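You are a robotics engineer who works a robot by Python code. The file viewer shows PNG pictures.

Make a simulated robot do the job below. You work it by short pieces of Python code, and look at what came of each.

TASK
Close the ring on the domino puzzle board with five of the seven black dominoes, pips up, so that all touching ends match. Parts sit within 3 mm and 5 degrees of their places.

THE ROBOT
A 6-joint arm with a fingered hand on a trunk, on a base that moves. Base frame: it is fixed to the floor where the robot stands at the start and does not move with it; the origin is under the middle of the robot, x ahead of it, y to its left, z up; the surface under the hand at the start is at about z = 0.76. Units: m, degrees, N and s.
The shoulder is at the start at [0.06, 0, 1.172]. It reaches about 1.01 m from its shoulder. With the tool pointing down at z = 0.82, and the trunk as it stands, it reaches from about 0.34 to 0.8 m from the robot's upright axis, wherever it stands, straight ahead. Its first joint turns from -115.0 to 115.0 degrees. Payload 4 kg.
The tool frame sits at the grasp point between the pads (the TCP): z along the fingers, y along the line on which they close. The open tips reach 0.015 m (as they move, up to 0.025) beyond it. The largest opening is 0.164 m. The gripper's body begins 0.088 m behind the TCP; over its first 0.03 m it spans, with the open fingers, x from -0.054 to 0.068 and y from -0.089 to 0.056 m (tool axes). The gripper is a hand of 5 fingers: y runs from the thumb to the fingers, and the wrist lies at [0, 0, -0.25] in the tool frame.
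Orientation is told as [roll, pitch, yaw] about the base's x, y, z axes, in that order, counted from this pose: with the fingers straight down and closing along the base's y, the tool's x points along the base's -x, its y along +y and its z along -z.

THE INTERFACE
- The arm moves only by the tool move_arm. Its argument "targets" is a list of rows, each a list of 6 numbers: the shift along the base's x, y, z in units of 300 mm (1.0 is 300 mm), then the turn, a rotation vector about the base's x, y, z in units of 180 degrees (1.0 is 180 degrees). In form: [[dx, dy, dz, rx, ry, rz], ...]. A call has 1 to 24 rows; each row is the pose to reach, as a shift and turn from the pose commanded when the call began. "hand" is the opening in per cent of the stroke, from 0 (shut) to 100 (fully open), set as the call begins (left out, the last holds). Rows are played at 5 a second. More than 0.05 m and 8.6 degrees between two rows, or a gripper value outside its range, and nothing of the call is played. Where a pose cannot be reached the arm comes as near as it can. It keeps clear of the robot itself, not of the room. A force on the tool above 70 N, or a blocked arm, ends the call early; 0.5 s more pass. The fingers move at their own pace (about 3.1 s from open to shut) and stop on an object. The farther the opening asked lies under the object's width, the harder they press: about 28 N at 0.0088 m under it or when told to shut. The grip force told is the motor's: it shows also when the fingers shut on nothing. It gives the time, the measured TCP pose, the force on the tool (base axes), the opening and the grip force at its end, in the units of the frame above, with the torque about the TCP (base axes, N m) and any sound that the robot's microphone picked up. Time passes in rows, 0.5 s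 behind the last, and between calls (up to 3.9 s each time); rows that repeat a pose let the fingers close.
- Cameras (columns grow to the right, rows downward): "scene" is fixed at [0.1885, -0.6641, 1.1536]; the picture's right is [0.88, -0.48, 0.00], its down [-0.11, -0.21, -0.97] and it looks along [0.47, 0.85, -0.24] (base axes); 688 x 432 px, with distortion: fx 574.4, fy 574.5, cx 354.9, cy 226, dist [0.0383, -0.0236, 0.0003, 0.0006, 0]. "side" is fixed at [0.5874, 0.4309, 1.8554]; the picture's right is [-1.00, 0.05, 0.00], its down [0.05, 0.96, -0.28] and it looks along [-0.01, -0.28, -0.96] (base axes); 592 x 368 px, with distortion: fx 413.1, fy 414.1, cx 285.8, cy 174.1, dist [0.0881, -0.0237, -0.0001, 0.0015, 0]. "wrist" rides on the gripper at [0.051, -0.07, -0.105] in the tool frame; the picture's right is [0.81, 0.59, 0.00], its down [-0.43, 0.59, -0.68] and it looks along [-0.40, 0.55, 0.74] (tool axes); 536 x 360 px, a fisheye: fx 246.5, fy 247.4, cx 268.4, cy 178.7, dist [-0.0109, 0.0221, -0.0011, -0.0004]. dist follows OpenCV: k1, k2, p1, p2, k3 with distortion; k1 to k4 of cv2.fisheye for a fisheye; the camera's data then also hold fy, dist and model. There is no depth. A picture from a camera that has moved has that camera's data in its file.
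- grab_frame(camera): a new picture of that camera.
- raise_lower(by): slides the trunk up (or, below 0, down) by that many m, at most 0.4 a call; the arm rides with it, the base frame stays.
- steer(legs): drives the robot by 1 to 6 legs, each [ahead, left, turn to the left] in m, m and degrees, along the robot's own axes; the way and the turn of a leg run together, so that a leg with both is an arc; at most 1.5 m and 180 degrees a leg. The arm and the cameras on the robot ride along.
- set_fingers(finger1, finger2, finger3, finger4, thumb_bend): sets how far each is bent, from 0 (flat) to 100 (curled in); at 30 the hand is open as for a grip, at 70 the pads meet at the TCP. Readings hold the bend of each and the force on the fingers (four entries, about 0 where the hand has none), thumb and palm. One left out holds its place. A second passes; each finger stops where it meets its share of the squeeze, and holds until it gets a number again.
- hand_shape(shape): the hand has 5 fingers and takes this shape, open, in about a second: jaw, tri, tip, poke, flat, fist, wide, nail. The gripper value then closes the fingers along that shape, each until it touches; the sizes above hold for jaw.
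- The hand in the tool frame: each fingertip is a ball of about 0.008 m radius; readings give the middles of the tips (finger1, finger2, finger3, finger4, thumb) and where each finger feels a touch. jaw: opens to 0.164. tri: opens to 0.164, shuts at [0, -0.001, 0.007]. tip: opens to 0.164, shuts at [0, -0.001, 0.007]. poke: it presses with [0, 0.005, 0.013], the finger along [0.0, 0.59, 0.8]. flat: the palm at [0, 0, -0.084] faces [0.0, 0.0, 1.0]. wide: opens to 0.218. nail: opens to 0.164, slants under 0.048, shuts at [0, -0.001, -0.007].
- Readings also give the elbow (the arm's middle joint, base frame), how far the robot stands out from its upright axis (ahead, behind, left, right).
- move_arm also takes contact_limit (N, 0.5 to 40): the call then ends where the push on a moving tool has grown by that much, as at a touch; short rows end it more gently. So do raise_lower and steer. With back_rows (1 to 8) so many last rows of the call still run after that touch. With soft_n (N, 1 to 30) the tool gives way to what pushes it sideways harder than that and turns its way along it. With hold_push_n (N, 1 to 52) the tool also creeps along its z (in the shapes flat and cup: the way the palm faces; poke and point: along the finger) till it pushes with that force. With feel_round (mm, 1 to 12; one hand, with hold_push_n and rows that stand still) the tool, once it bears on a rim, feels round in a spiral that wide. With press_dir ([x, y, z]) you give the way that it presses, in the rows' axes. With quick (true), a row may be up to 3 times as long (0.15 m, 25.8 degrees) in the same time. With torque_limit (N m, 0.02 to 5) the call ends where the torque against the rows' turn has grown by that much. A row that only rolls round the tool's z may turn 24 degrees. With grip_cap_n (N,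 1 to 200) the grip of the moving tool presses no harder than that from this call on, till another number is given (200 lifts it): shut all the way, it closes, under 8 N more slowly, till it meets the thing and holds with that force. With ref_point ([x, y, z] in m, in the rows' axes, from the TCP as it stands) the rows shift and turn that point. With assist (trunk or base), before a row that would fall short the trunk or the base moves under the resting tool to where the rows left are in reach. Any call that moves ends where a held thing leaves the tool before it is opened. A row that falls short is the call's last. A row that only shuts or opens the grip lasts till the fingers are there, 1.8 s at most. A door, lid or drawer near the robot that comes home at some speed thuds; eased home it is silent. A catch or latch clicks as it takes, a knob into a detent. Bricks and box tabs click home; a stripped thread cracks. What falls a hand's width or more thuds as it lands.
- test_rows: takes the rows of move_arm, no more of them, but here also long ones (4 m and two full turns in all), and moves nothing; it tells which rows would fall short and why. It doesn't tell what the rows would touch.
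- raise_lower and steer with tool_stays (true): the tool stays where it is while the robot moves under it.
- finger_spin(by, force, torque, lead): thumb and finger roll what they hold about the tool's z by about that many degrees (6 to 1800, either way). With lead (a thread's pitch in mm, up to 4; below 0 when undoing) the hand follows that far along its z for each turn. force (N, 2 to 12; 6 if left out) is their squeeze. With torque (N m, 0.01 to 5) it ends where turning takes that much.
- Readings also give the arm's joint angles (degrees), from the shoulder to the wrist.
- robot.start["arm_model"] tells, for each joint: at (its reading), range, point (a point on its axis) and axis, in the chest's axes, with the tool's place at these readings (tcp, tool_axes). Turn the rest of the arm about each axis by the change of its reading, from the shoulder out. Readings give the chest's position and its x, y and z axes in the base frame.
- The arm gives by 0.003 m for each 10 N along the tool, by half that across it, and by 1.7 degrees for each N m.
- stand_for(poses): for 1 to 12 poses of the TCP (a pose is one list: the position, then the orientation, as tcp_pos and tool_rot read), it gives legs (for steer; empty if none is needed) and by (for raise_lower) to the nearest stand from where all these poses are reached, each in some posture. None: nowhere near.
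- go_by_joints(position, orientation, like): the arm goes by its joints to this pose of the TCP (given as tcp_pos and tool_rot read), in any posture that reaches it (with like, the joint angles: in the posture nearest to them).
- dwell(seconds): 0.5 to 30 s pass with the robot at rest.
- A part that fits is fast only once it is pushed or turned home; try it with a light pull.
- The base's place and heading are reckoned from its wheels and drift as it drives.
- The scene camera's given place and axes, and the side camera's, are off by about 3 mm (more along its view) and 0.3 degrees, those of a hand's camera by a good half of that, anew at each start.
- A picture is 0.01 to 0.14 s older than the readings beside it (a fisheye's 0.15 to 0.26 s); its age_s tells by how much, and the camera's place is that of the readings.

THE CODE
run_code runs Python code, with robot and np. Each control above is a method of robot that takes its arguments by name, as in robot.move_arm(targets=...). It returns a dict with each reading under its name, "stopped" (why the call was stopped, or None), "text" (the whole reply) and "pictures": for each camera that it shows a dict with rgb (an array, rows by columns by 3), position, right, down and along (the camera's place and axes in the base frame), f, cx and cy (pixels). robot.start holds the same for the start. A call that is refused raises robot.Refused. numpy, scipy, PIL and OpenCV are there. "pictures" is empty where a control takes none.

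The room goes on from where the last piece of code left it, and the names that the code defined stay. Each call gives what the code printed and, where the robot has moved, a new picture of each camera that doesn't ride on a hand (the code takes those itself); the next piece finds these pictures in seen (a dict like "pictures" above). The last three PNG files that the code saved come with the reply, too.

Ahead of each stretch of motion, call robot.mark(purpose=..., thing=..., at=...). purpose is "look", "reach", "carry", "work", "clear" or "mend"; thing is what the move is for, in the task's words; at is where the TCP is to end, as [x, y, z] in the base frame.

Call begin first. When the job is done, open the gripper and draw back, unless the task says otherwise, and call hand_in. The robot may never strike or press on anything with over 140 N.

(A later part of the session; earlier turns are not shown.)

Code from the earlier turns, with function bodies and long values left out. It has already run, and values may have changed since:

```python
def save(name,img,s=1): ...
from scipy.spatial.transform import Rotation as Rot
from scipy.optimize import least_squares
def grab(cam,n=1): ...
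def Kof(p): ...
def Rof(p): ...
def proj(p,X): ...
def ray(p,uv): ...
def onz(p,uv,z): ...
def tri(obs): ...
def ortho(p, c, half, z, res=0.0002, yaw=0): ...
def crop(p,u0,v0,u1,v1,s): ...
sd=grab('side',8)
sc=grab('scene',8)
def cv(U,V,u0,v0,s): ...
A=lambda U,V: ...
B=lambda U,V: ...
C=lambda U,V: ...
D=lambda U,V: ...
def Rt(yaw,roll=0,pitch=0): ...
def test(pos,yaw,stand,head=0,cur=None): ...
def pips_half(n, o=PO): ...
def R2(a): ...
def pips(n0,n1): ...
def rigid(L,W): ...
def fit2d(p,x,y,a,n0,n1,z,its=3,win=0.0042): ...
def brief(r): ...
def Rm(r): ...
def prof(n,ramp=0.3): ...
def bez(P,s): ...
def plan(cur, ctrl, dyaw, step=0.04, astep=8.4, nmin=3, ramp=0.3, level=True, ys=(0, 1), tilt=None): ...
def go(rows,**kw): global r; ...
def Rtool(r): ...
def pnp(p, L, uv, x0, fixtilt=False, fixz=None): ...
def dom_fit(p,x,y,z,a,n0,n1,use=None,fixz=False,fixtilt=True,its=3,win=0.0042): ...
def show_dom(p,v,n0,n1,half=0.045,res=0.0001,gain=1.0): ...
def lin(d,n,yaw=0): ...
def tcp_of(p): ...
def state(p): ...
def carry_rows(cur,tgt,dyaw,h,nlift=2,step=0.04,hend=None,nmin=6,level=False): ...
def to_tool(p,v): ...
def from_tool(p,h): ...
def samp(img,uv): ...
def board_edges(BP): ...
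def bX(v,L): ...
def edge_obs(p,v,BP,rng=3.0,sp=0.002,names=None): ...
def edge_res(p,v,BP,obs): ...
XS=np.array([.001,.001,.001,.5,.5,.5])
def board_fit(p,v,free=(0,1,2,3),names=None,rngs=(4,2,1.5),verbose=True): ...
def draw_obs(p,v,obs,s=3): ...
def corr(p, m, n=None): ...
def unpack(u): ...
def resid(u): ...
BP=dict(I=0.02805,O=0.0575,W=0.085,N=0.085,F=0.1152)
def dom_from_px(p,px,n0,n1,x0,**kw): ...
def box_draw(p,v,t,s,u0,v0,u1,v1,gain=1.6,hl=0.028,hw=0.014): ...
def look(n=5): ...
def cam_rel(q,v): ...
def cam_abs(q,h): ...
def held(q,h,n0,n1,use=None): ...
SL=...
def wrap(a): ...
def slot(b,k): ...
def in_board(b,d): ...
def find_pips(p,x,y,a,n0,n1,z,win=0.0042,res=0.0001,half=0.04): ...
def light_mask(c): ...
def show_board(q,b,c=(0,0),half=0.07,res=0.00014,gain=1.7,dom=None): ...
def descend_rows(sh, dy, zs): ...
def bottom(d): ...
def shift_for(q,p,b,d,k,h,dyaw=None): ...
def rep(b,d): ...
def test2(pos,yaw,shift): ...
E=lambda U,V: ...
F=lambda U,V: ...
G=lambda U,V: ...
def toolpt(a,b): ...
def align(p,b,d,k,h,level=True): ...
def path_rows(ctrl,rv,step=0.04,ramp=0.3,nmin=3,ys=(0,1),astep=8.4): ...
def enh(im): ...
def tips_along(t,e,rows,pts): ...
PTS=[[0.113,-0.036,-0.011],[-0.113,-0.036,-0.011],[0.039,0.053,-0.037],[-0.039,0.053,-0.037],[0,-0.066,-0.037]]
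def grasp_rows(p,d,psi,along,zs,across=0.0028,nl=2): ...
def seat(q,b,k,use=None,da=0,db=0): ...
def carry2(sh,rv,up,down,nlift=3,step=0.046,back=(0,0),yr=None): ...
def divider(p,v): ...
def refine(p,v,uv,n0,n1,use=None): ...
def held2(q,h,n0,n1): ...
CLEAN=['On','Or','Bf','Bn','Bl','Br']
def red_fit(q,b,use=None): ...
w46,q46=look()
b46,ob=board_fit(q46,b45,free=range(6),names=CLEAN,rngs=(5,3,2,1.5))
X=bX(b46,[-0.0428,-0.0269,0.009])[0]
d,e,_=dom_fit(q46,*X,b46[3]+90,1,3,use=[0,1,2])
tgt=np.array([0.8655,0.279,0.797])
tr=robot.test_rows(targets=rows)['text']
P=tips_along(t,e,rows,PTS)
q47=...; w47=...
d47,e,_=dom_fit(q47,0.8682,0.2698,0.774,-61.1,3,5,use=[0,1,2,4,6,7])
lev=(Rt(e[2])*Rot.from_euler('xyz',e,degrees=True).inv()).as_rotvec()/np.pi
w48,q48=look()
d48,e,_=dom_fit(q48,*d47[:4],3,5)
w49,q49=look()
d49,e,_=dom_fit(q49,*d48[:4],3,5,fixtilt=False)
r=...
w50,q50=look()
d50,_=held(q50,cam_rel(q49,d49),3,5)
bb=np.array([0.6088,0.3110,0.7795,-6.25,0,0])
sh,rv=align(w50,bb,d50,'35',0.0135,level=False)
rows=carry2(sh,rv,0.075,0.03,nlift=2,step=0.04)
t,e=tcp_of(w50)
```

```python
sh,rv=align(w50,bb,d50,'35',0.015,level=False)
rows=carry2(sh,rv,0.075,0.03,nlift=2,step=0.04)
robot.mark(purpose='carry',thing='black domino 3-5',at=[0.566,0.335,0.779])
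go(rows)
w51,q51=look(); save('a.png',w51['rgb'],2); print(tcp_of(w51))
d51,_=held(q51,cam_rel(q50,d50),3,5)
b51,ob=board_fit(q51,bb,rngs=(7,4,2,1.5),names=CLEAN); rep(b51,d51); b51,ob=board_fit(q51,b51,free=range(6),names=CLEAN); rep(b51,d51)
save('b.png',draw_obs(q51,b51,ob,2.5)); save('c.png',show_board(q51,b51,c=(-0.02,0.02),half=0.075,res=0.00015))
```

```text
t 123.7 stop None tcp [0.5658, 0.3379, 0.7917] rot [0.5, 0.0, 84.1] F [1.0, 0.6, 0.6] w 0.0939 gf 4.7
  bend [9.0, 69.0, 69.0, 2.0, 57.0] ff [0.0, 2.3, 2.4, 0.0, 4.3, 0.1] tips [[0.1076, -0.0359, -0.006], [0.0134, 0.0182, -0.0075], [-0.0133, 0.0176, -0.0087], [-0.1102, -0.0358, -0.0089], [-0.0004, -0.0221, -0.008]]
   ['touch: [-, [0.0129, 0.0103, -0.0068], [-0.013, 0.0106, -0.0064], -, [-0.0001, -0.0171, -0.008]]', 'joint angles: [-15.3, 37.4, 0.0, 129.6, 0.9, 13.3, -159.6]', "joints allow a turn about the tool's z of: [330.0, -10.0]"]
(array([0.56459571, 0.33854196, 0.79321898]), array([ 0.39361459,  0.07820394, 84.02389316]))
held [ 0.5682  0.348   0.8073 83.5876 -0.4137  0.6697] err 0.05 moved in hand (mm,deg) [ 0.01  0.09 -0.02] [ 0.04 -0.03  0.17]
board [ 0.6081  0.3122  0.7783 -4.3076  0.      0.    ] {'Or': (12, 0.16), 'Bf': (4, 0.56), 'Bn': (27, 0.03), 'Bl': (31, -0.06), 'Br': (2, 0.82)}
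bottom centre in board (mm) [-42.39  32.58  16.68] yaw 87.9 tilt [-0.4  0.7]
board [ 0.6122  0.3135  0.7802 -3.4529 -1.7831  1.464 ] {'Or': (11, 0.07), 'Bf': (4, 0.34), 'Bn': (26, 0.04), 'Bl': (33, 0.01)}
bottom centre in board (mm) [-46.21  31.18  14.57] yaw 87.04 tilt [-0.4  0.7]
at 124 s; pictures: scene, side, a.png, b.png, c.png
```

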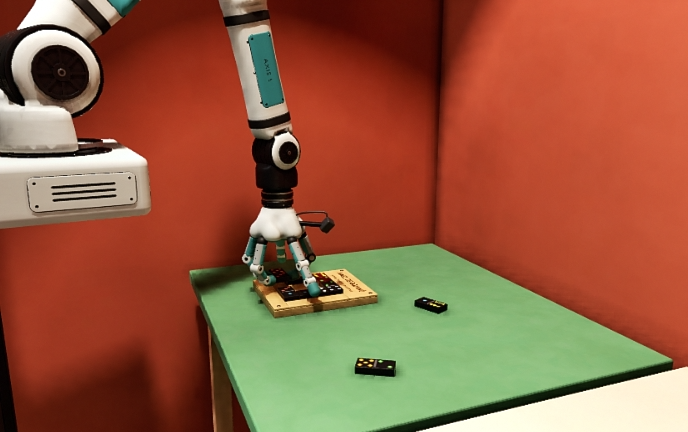

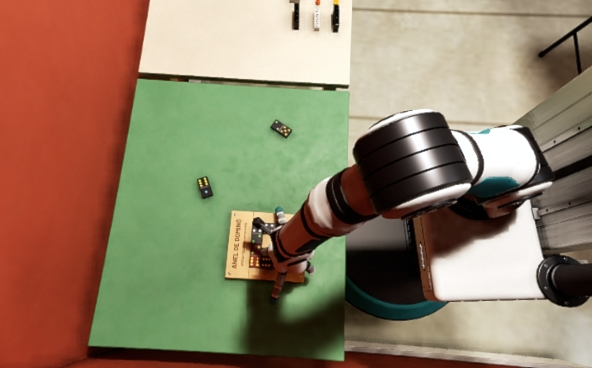

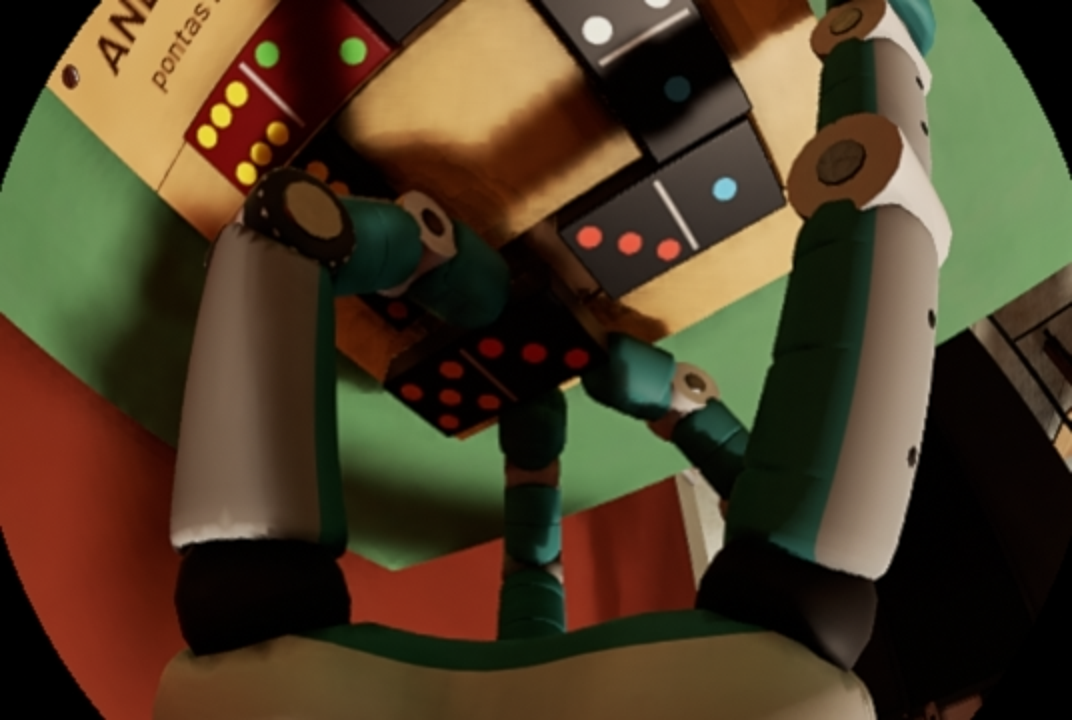

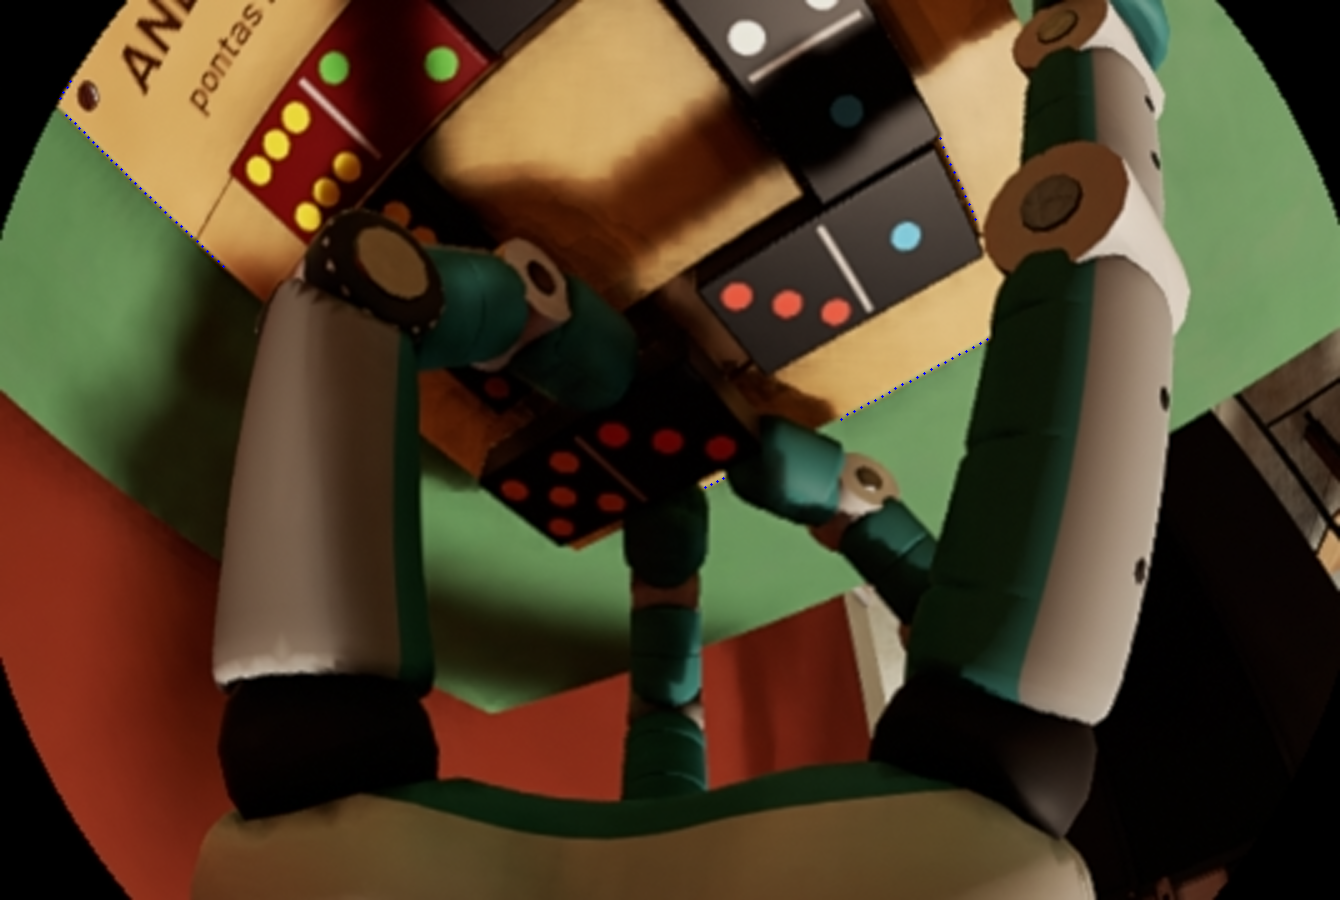

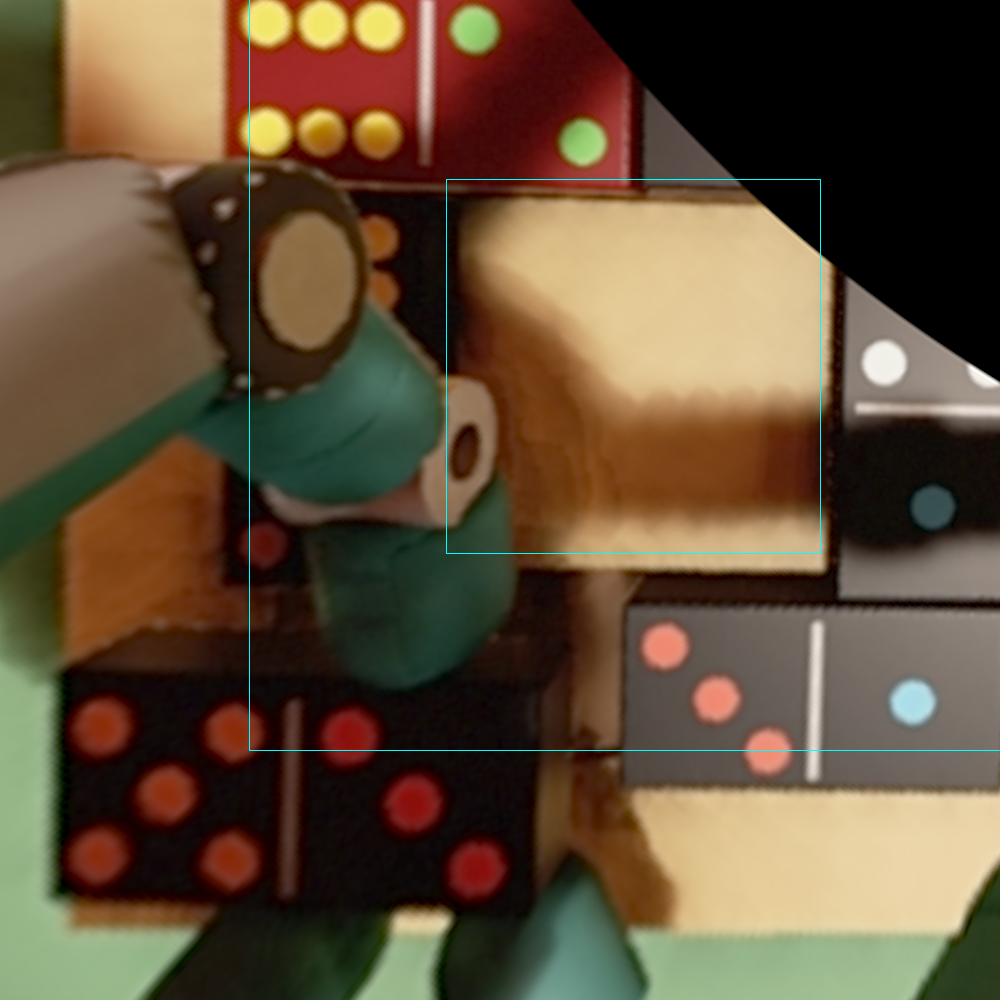

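```python
ZT=0.0086
def seated_uv(q,b,pose,n0,n1,green=False):
    p=dict(q)
    if green: p['rgb']=np.repeat(q['rgb'][:,:,1:2],3,2)
    X=bX(b,[pose[0],pose[1],ZT])[0]; d,e,uv=dom_fit(p,*X,b[3]+pose[2],n0,n1,its=2,fixz=True); return uv,e
def joint(q,b,red_use=range(8),pose3=(-0.0427,-0.027,90),names=('Bn','Bl','In','Br')):
    b=np.array(b,float); p3=np.array(pose3,float); red_use=list(red_use)
    for it,rng in enumerate((4,2,1.5)):
        uvr,er=seated_uv(q,b,(0.0429,0.0287,90),2,6,True); uv3,e3=seated_uv(q,b,p3,1,3)
        obs=edge_obs(q,b,BP,rng,names=names)
        def L3(pose,n0,n1): return np.c_[pips(n0,n1)@R2(pose[2]).T+pose[:2],np.full(n0+n1,ZT)]
        def f(u):
            v=u[:6]; e=edge_res(q,v,BP,obs)/0.5
            return np.r_[e,((proj(q,bX(v,L3(np.array([0.0429,0.0287,90.1]),2,6)))-uvr)[red_use]/0.6).ravel(),((proj(q,bX(v,L3(u[6:],1,3)))-uv3)/0.15).ravel(),(v[4:6]-[0.3,-0.2])/0.3,(v[3]+6.25)/0.3]
        s=least_squares(f,np.r_[b,p3],x_scale=np.r_[XS,.001,.001,.5],loss='soft_l1'); b=s.x[:6]; p3=s.x[6:]
    res=edge_res(q,b,BP,obs); ei=np.array([o[0] for o in obs]); E=board_edges(BP)
    print('board',np.round(b,4),{E[e][0]:(int((ei==e).sum()),round(float(np.median(res[ei==e])),2)) for e in sorted(set(ei))},'1-3 at',np.round(p3*[1000,1000,1],2),'errs',round(er,2),round(e3,2),'red res',np.round((proj(q,bX(b,L3(np.array([0.0429,0.0287,90.1]),2,6)))-uvr)[red_use].mean(0),2))
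    return b,p3
b51,p3=joint(q51,[0.6088,0.311,0.7795,-6.25,0.3,-0.2]); rep(b51,d51)
b51,p3=joint(q51,b51,pose3=p3); rep(b51,d51)
save('c.png',show_board(q51,b51,c=(-0.02,0.02),half=0.075,res=0.00015))
```

```text
board [ 0.609   0.3123  0.7789 -5.1346  0.2255 -0.0616] {'In': (15, 0.16), 'Bn': (27, -0.01), 'Bl': (32, -0.02), 'Br': (2, 0.15)} 1-3 at [-43.2  -27.33  89.7 ] errs 0.09 0.07 red res [-0.24 -0.01]
bottom centre in board (mm) [-43.65  31.86  15.97] yaw 88.72 tilt [-0.4  0.7]
board [ 0.609   0.3123  0.7789 -5.1346  0.2254 -0.0616] {'In': (15, 0.16), 'Bn': (27, -0.01), 'Bl': (32, -0.02), 'Br': (2, 0.15)} 1-3 at [-43.2  -27.33  89.7 ] errs 0.09 0.07 red res [-0.24 -0.01]
bottom centre in board (mm) [-43.65  31.86  15.97] yaw 88.72 tilt [-0.4  0.7]
at 124 s; pictures: c.png
```

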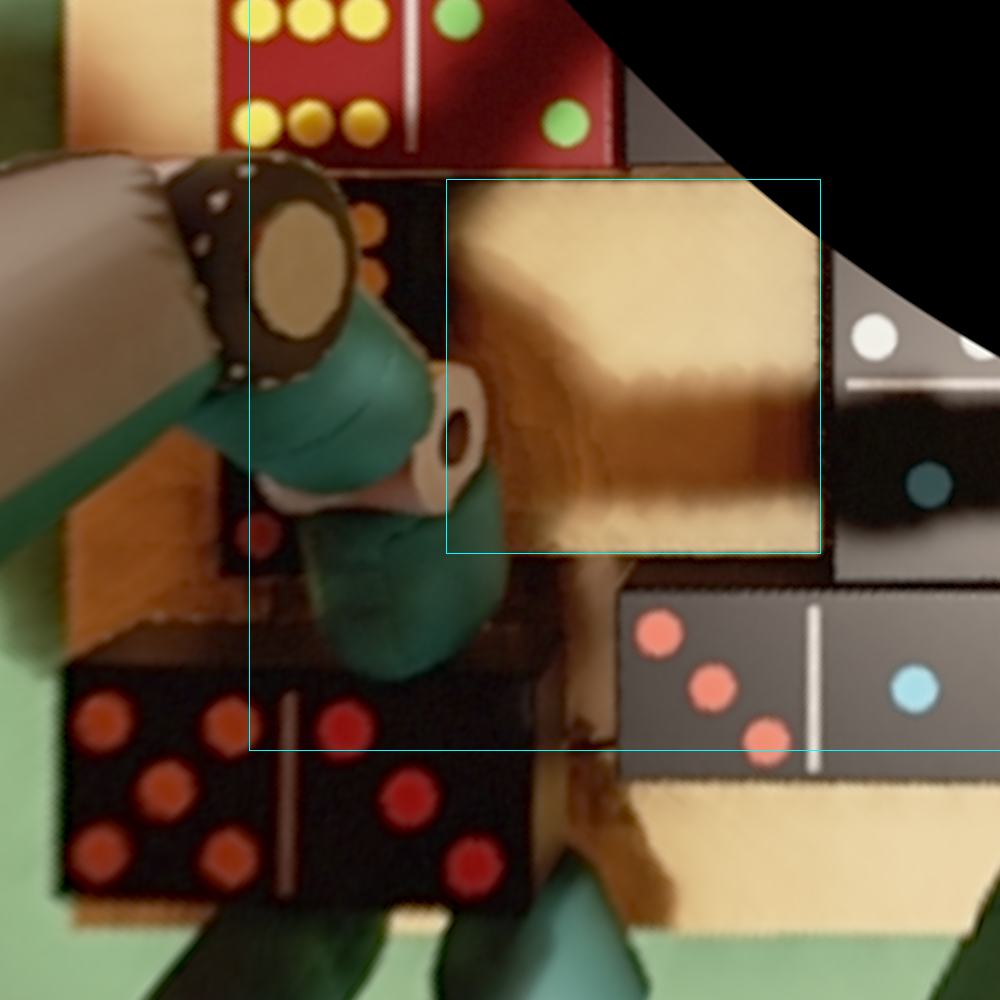

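```python
s1=grab('scene',6); s2=grab('side',6)
def cen(p,u,v,rad=3):
    g=p['rgb'][v-rad:v+rad+1,u-rad:u+rad+1,1]; w=np.clip(np.median(g)-g-15,0,None); Y,X=np.mgrid[v-rad:v+rad+1,u-rad:u+rad+1]; return np.round([(w*X).sum()/w.sum(),(w*Y).sum()/w.sum()],2)
for u,v in ((370,292),(341,270),(278,305)): print(cen(sc,u,v,2),cen(s1,u,v,2))
save('a.png',np.vstack([crop(sc,245,260,385,325,7),crop(s1,245,260,385,325,7)]))
save('b.png',np.hstack([crop(sd,215,200,315,290,6),crop(s2,215,200,315,290,6)]))
print(r['joint angles'],r['robot x, y, heading'])
```

```text
[369.86 292.44] [369.85 292.45]
[341.06 269.62] [341.04 269.67]
[278.42 305.54] [278.38 305.35]
[-15.3, 37.4, 0.0, 129.6, 0.9, 13.3, -159.6] [0.1469, 0.2391, -0.0]
at 124 s; pictures: a.png, b.png
```

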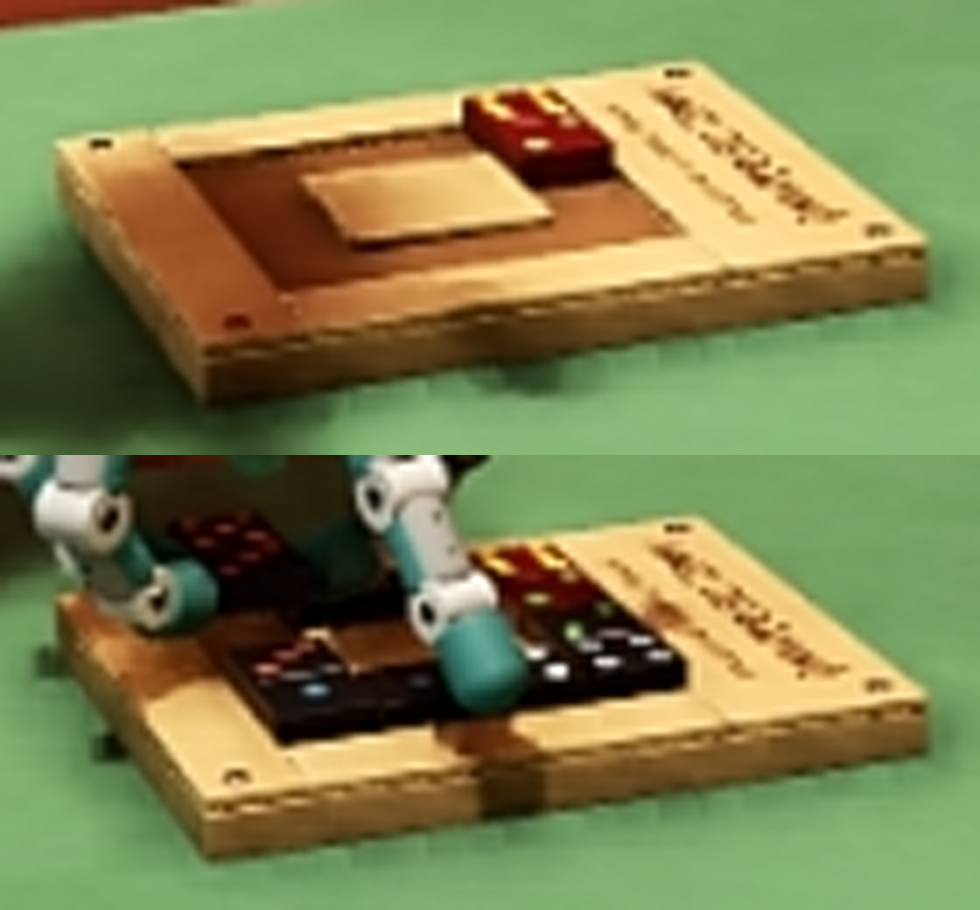

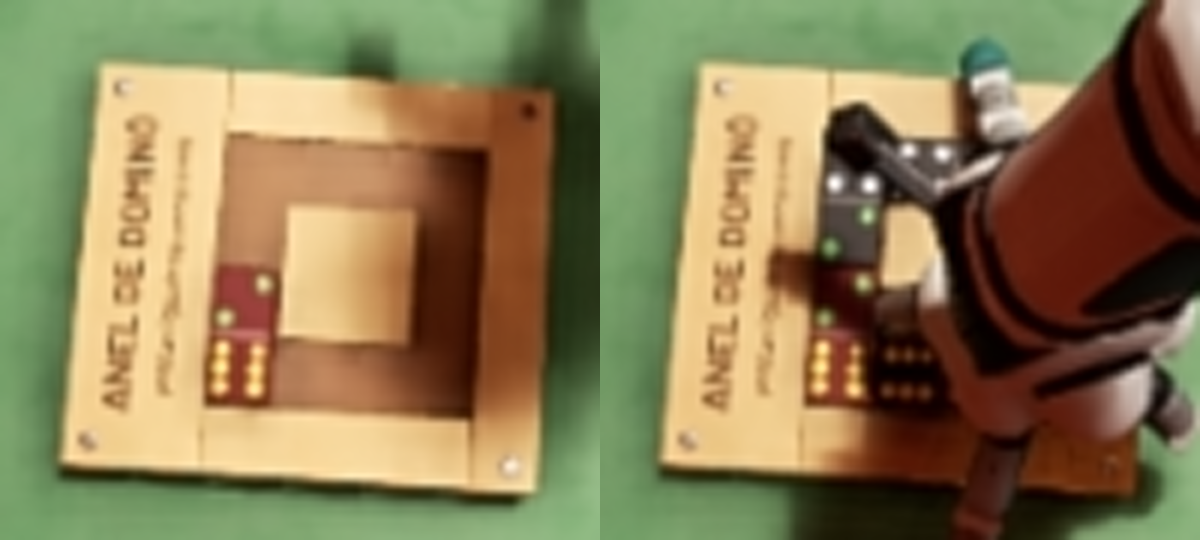

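```python
import inspect
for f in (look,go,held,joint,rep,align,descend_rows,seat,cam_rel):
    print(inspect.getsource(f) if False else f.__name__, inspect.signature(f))
w52,q52=look()
d52,uv52=held(q52,cam_rel(q51,d51),3,5)
b52,p52=joint(q52,b51,pose3=p3)
print(b52,p52,d52)
rep(b52,d52)
print(tcp_of(w52))
print(r['tcp_pos'],r['tool_rot'])
from PIL import Image
Image.fromarray(w52['rgb']).resize((1608,1080),Image.LANCZOS).save('w52.png')
```

```text
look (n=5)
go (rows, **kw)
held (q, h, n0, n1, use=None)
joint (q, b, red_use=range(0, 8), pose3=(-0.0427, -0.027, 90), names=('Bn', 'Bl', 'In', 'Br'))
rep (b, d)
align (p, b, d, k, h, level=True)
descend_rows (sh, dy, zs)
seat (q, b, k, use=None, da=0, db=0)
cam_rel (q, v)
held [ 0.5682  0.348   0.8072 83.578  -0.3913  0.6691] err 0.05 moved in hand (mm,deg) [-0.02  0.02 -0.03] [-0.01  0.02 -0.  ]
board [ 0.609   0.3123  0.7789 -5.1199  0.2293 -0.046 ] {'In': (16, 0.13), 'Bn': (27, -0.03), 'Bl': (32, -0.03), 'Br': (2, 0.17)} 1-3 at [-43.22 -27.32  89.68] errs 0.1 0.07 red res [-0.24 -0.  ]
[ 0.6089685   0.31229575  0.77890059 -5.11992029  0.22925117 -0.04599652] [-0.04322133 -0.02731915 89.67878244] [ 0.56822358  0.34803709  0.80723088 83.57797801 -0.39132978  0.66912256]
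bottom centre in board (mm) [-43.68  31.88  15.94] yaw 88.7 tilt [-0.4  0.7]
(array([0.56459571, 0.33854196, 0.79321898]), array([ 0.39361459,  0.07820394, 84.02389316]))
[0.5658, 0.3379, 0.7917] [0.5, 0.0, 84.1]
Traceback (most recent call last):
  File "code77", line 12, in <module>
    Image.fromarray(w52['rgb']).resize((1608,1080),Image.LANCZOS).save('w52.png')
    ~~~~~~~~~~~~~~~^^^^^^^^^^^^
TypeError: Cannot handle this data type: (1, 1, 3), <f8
at 124 s; pictures: none, as the robot has not moved
```

```python
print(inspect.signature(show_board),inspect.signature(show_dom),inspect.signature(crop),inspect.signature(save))
im=np.clip(w52['rgb'],0,255).astype(np.uint8)
Image.fromarray(im).resize((1608,1080),Image.LANCZOS).save('w52.png')
print(r['text'])
```

```text
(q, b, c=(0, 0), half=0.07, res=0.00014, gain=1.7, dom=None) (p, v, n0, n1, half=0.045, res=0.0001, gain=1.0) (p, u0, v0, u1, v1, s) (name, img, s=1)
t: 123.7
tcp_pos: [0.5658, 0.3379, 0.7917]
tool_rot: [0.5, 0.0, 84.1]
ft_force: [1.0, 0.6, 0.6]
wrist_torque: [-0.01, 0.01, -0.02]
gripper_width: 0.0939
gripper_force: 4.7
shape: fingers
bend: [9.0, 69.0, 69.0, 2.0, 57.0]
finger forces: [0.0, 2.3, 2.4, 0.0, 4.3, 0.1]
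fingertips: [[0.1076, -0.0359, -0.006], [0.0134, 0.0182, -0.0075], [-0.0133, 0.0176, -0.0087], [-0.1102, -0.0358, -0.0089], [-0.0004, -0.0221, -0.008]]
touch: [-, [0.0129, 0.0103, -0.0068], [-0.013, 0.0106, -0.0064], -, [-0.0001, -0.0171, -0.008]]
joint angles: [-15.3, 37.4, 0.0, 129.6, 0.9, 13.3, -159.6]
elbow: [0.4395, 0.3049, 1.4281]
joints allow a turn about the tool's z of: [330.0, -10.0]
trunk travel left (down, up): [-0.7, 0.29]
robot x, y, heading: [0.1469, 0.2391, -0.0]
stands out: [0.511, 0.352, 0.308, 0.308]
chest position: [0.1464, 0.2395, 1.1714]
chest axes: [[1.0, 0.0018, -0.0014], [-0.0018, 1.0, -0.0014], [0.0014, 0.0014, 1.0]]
at 124 s; pictures: w52.png
```

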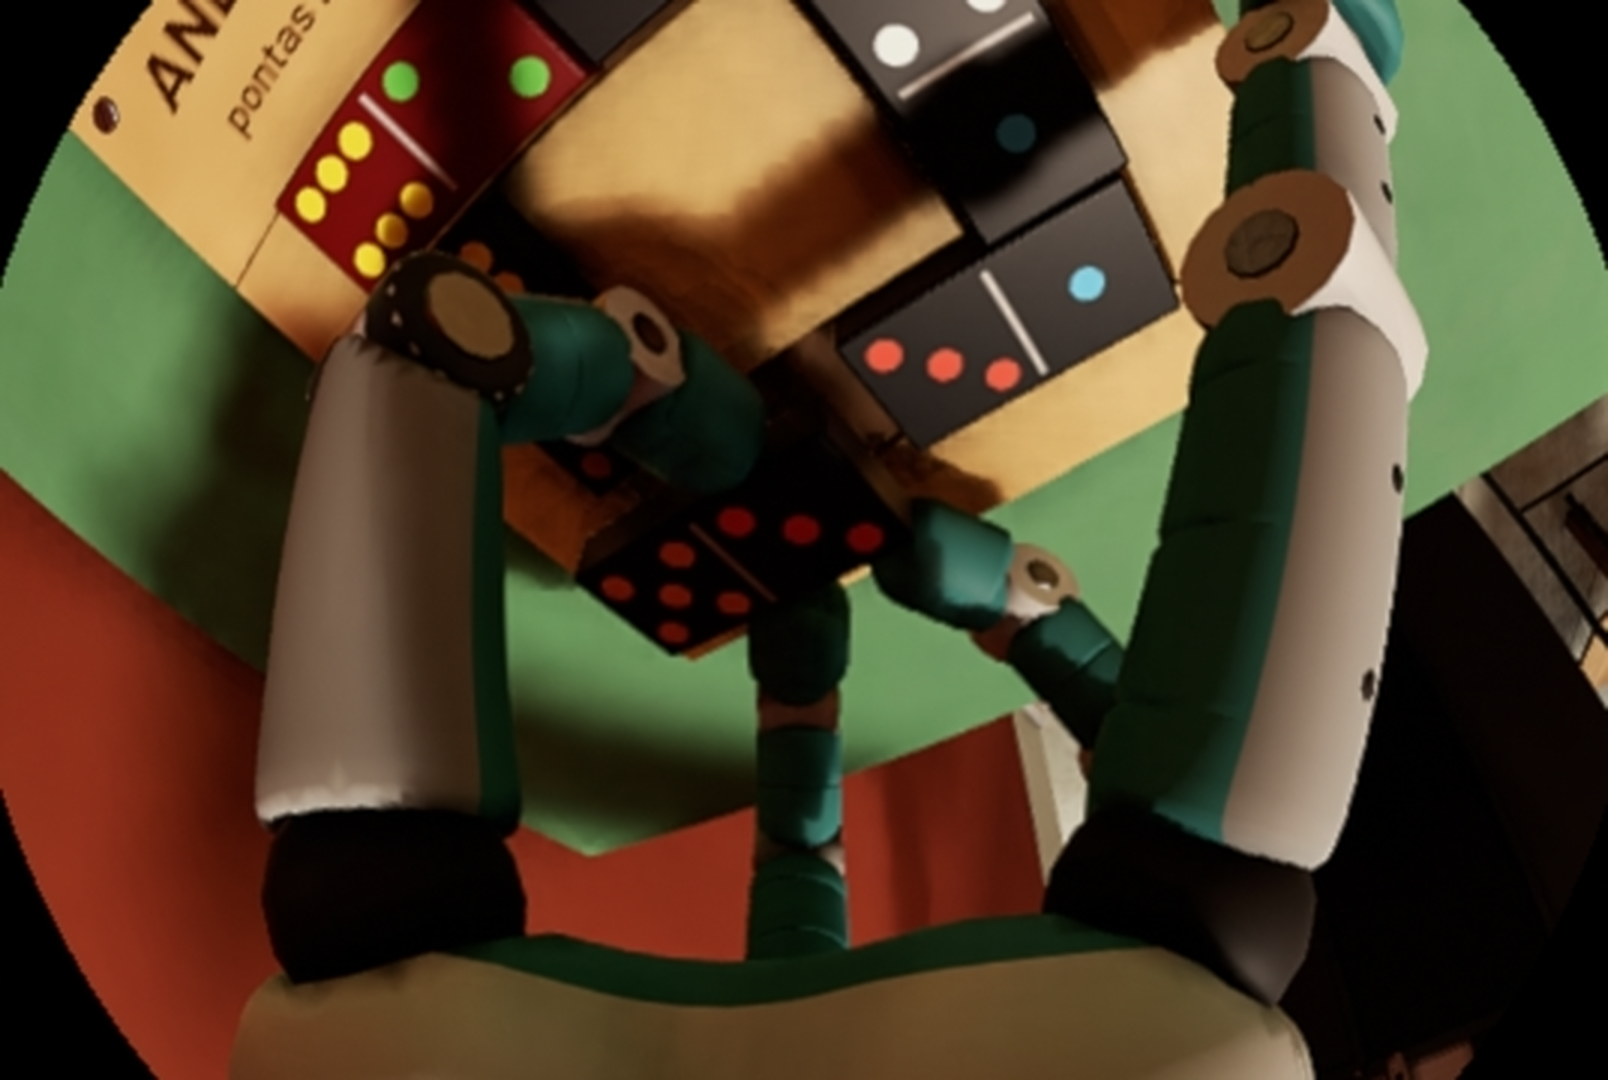

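```python
im=show_board(q52,b52,gain=1.7)
print(type(im))
try:
    save('ov52',im)
except Exception as e: print(e)
SL['35']=(-0.0432,0.0303,90)
print(align(w52,b52,d52,'35',0.0035,level=False))
print(align(w52,b52,d52,'35',0.0035,level=True))
sh,rv=align(w52,b52,d52,'35',0.0035,level=False)
print(np.array(descend_rows(sh,1.3,(0.3,0.6,0.85,1.0))))
```

```text
<class 'numpy.ndarray'>
unknown file extension: 
(array([ 0.00056702, -0.0016367 , -0.01244486]), array([0.        , 0.        , 0.02272596]))
(array([ 0.0005565 , -0.001615  , -0.01254001]), array([0.01230619, 0.00562114, 0.02268573]))
[[ 0.00094503 -0.00272783 -0.01244486  0.          0.          0.00361111]
 [ 0.00189007 -0.00545565 -0.02488972  0.          0.          0.00722222]
 [ 0.00189007 -0.00545565 -0.03526044  0.          0.          0.00722222]
 [ 0.00189007 -0.00545565 -0.04148287  0.          0.          0.00722222]]
at 124 s; pictures: none, as the robot has not moved
```

```python
robot.mark(purpose='carry',thing='black domino 3-5',at=[0.5655,0.335,0.776])
rows=descend_rows(sh,1.3,(0.25,0.55,0.85,1.0))
go([list(x) for x in rows],contact_limit=3)
w53,q53=look()
d53,uv53=held(q53,cam_rel(q52,d52),3,5)
b53,p53=joint(q53,b52,pose3=p52)
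rep(b53,d53)
print(tcp_of(w53))
Image.fromarray(np.clip(w53['rgb'],0,255).astype(np.uint8)).resize((1608,1080),Image.LANCZOS).save('w53.png')
```

```text
t 124.8 stop None tcp [0.5646, 0.3352, 0.7811] rot [0.4, -0.3, 85.6] F [0.5, 0.2, -0.3] w 0.0939 gf 4.1
  bend [9.0, 69.0, 69.0, 2.0, 57.0] ff [0.1, 2.3, 2.3, 0.0, 4.4, 0.0] tips [[0.1076, -0.0359, -0.006], [0.0134, 0.0182, -0.0075], [-0.0133, 0.0176, -0.0087], [-0.1102, -0.0358, -0.0089], [-0.0004, -0.0221, -0.008]]
   ['touch: [-, [0.0129, 0.0113, -0.0067], [-0.0137, 0.0109, -0.0059], -, [0.0001, -0.016, -0.0081]]', 'joint angles: [-14.9, 39.3, 0.0, 129.3, 2.4, 11.6, -163.0]', "joints allow a turn about the tool's z of: [330.0, -10.0]"]
held [ 0.5668  0.3454  0.7954 85.2024 -0.3634  0.4164] err 0.06 moved in hand (mm,deg) [-0.01 -0.   -0.01] [0.07 0.05 0.06]
board [ 0.6078  0.3108  0.7787 -6.0758  0.1985 -0.0853] {'In': (11, 0.13), 'Bn': (20, -0.05), 'Bl': (27, -0.01)} 1-3 at [-43.18 -27.07  89.59] errs 0.11 0.08 red res [-0.13 -0.02]
bottom centre in board (mm) [-44.42  30.01   4.41] yaw 91.28 tilt [-0.4  0.4]
(array([0.56342653, 0.33591194, 0.78136333]), array([ 0.36964638, -0.23159682, 85.58199419]))
at 125 s; pictures: scene, side, w53.png
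```

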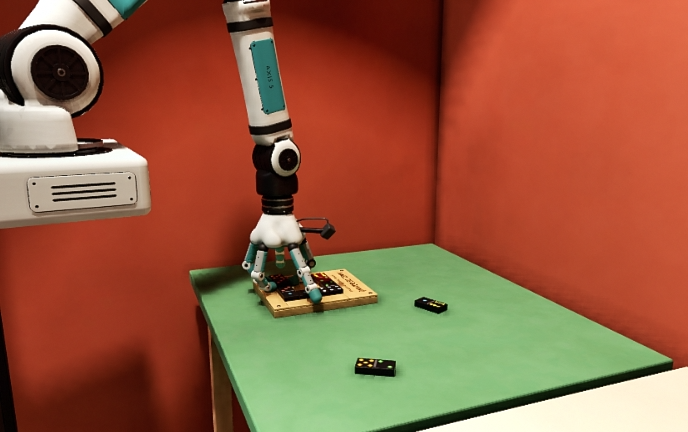

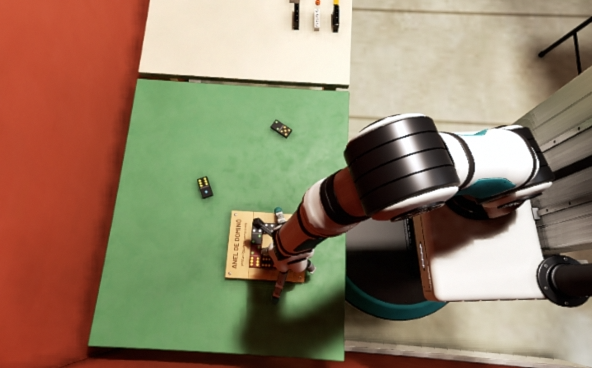

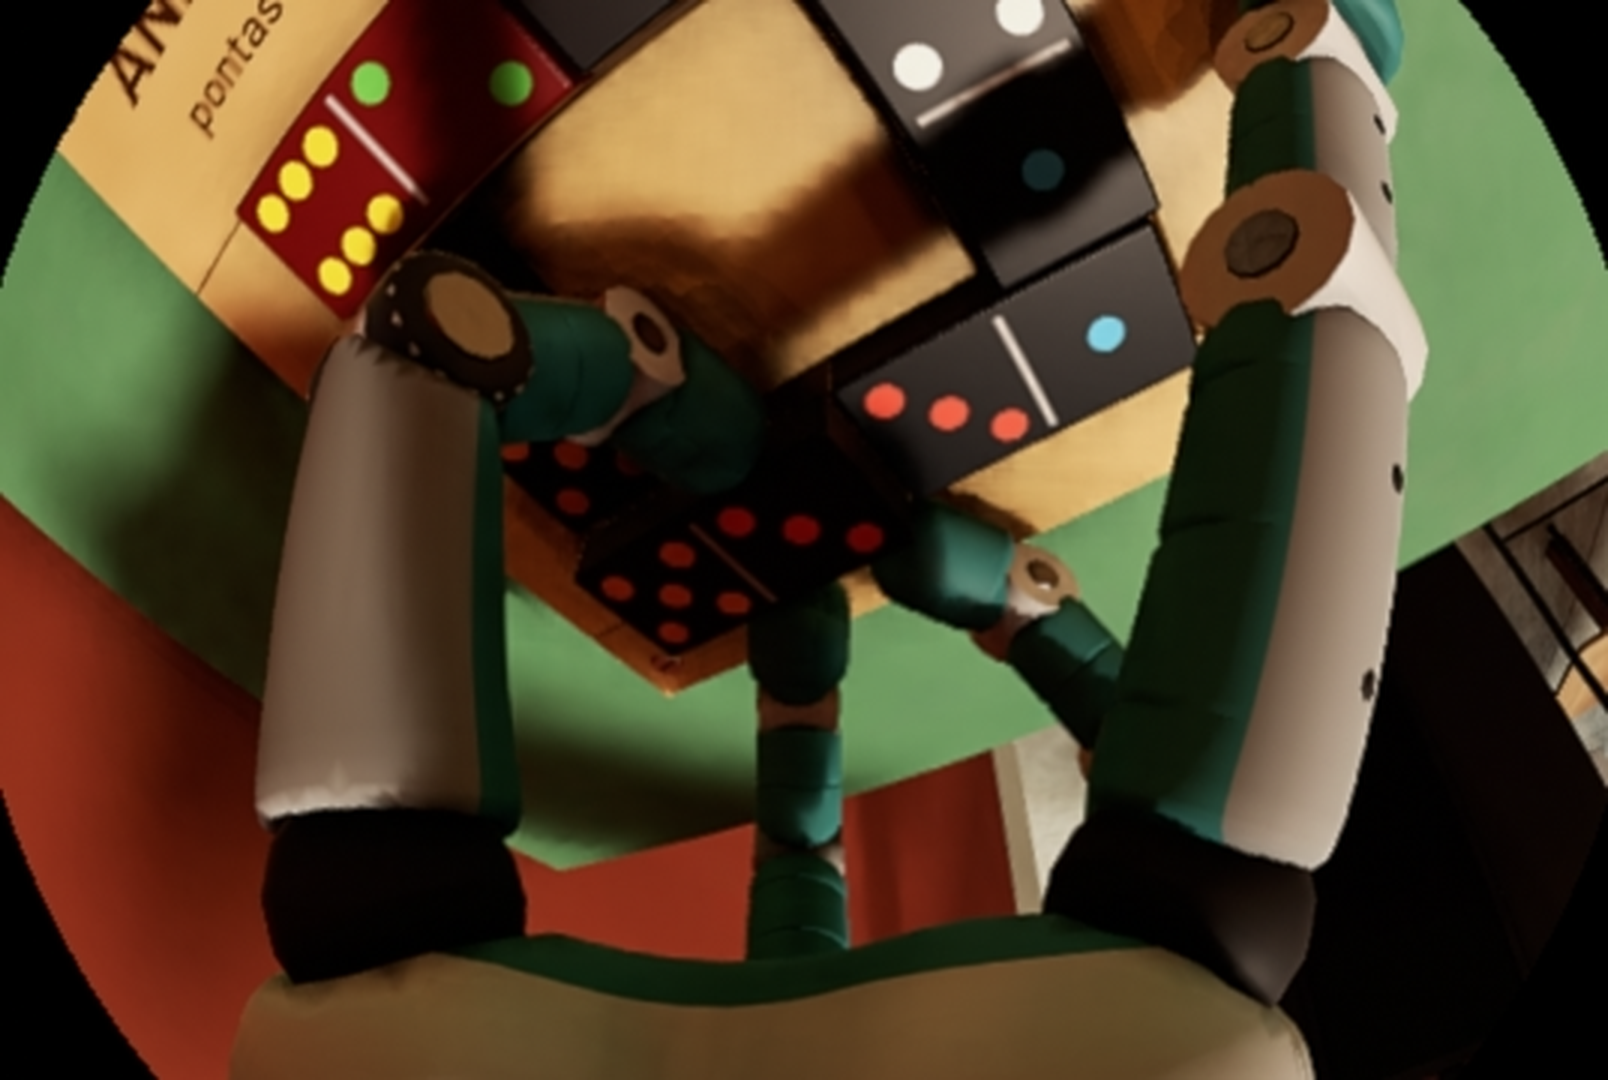

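```python
SL['35']=(-0.0429,0.0284,90)
sh,rv=align(w53,b53,d53,'35',0.003,level=False)
print(sh,np.degrees(rv))
dy=np.degrees(rv[2])*0.8
rows=[list(sh*f/0.3)+[0,0,dy*min(1,f*1.5)/180] for f in (0.35,0.7,1.0)]
go(rows,contact_limit=6)
w54,q54=look()
d54,uv54=held(q54,cam_rel(q53,d53),3,5)
b54,p54=joint(q54,b53,pose3=p53)
rep(b54,d54)
print(tcp_of(w54))
Image.fromarray(np.clip(w54['rgb'],0,255).astype(np.uint8)).resize((1608,1080),Image.LANCZOS).save('w54.png')
```

```text
[ 0.00113547 -0.00166954 -0.00141623] [ 0.          0.         -1.27814718]
t 125.9 stop None tcp [0.5662, 0.3338, 0.7795] rot [0.5, -0.2, 84.8] F [0.1, 0.1, -0.2] w 0.094 gf 4.6
  bend [9.0, 69.0, 69.0, 2.0, 57.0] ff [0.0, 2.3, 2.3, 0.1, 4.4, 0.0] tips [[0.1076, -0.0359, -0.006], [0.0134, 0.0182, -0.0075], [-0.0133, 0.0176, -0.0087], [-0.1102, -0.0358, -0.0089], [-0.0004, -0.0221, -0.008]]
   ['touch: [-, [0.0126, 0.0108, -0.0069], [-0.0124, 0.0106, -0.0054], -, [0.0001, -0.0165, -0.008]]', 'joint angles: [-14.6, 39.8, 0.0, 128.7, 1.9, 11.8, -162.0]', "joints allow a turn about the tool's z of: [330.0, -10.0]"]
held [ 0.5711  0.3456  0.7924 84.3706 -0.3267  0.4963] err 0.06 moved in hand (mm,deg) [-0.03  0.02 -0.01] [-0.    0.01 -0.03]
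board [ 0.6097  0.3114  0.7791 -6.1098  0.2452 -0.0812] {'In': (10, 0.17), 'Bn': (22, -0.03), 'Bl': (31, -0.05)} 1-3 at [-43.13 -27.56  89.72] errs 0.13 0.06 red res [-0.2  -0.01]
bottom centre in board (mm) [-42.    29.74   0.93] yaw 90.48 tilt [-0.3  0.5]
(array([0.56759208, 0.33608346, 0.77838558]), array([ 0.39334331, -0.12347779, 84.75152711]))
at 126 s; pictures: scene, side, w54.png
```

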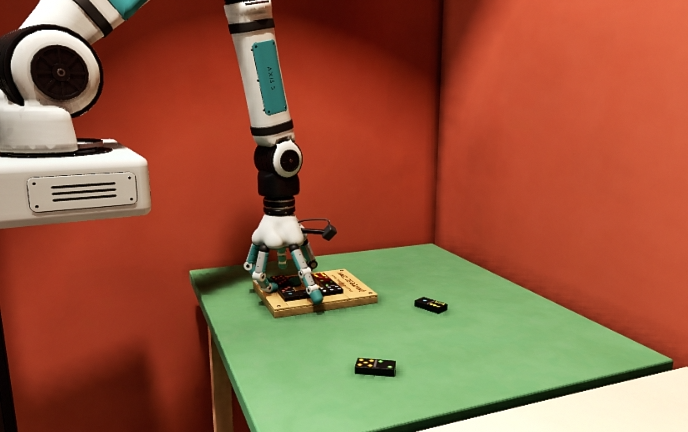

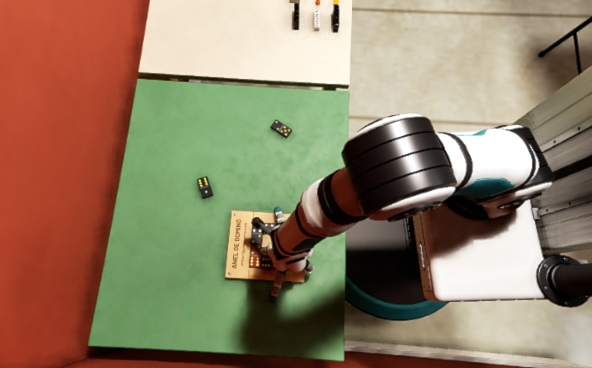

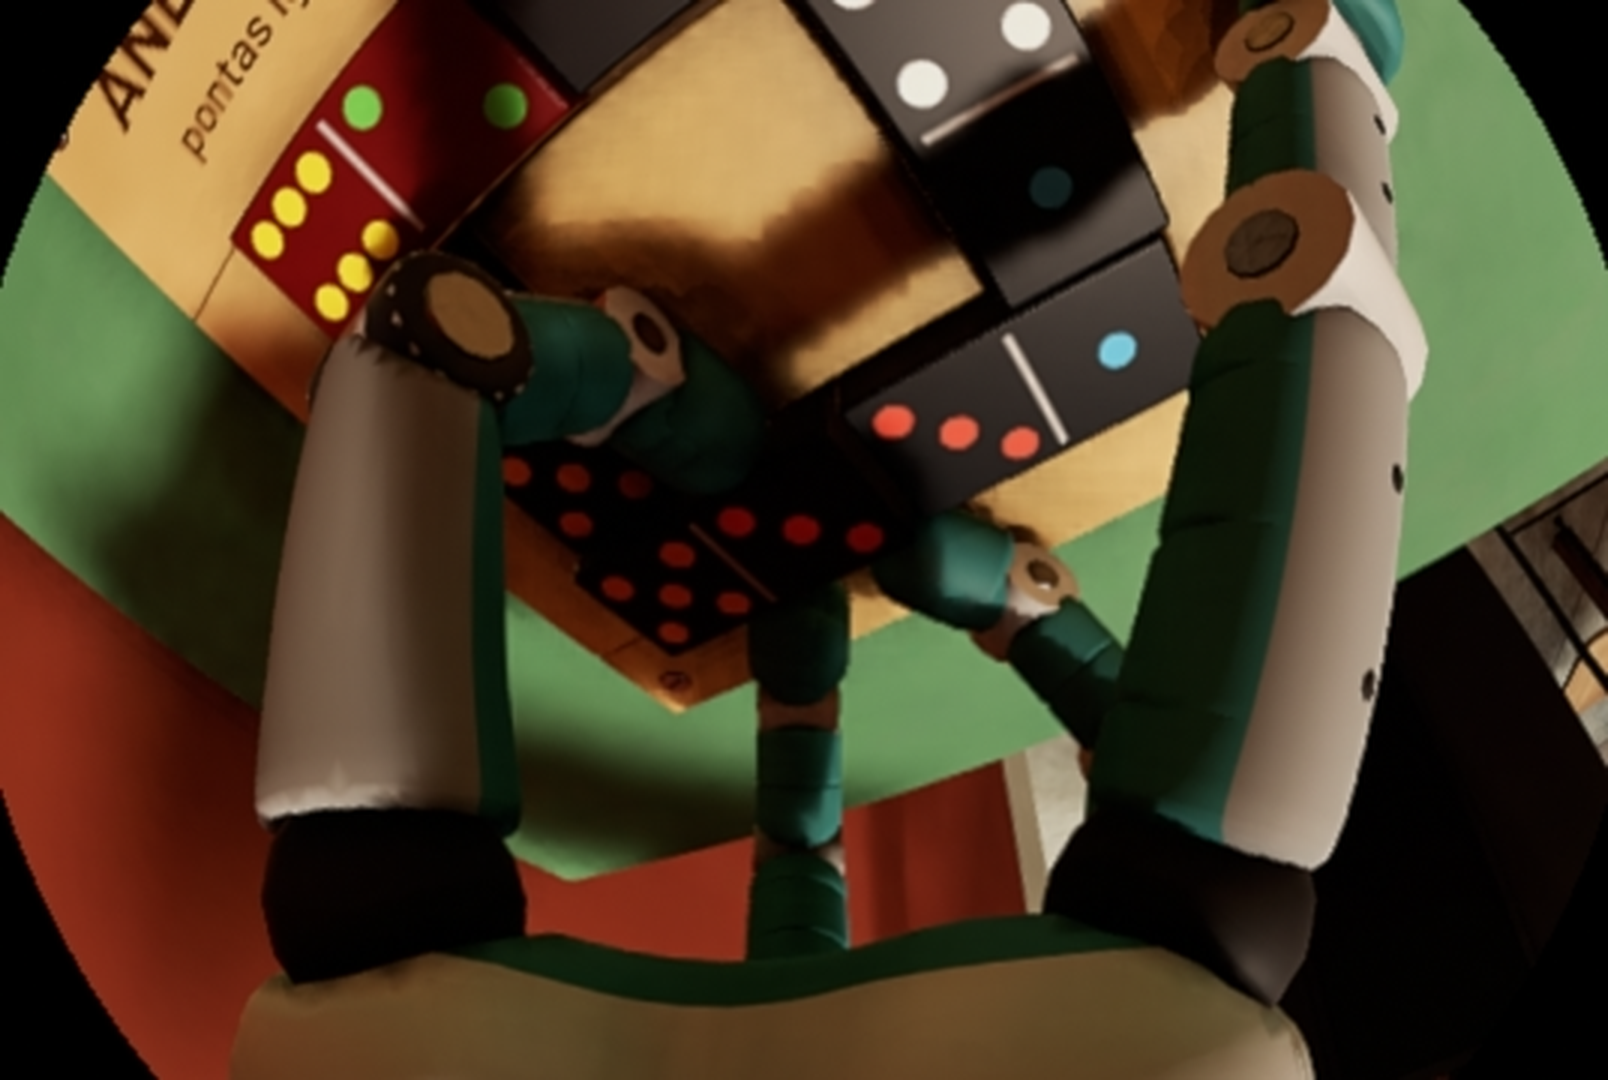

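```python
SL['35']=(-0.0428,0.0283,90)
sh,rv=align(w54,b54,d54,'35',0.0005,level=False)
print(sh,np.degrees(rv))
dy=np.degrees(rv[2])*0.7
rows=[list(np.array([sh[0]*f,sh[1]*f,sh[2]*g])/0.3)+[0,0,dy*f/180] for f,g in ((0.5,0),(1.0,0.3),(1.0,1.0))]
go(rows,contact_limit=4)
w55,q55=look()
d55,uv55=held(q55,cam_rel(q54,d54),3,5)
b55,p55=joint(q55,b54,pose3=p54)
rep(b55,d55)
print(tcp_of(w55))
Image.fromarray(np.clip(w55['rgb'],0,255).astype(np.uint8)).resize((1608,1080),Image.LANCZOS).save('w55.png')
```

```text
[-0.00102721 -0.00131633 -0.00044066] [ 0.         0.        -0.4803796]
t 126.8 stop None tcp [0.565, 0.3333, 0.7789] rot [0.5, -0.1, 84.3] F [0.0, 0.6, -0.5] w 0.094 gf 4.8
  bend [9.0, 69.0, 69.0, 2.0, 57.0] ff [0.1, 2.5, 2.4, 0.0, 4.4, 0.0] tips [[0.1076, -0.0359, -0.006], [0.0134, 0.0182, -0.0075], [-0.0133, 0.0176, -0.0087], [-0.1102, -0.0358, -0.0089], [-0.0004, -0.0221, -0.008]]
   ['touch: [-, [0.0126, 0.0112, -0.0074], [-0.0134, 0.0113, -0.0058], -, [0.0007, -0.0177, -0.0085]]', 'joint angles: [-14.5, 39.5, 0.0, 129.0, 1.7, 11.8, -161.5]', "joints allow a turn about the tool's z of: [330.0, -10.0]"]
held [ 0.5683  0.3421  0.7951 83.9088 -0.2951  0.6727] err 0.06 moved in hand (mm,deg) [0.02 0.   0.01] [-0.02 -0.    0.03]
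board [ 0.6079  0.3107  0.7816 -6.015   0.1172 -0.1336] {'In': (7, 0.12), 'Bn': (22, -0.06), 'Bl': (33, -0.04)} 1-3 at [-42.92 -29.32  89.98] errs 0.09 0.08 red res [-0.15 -0.01]
bottom centre in board (mm) [-42.55  26.93   1.21] yaw 89.92 tilt [-0.3  0.7]
(array([0.56475602, 0.33252337, 0.78110834]), array([ 0.43018985,  0.0236476 , 84.30502803]))
at 127 s; pictures: scene, side, w55.png
```

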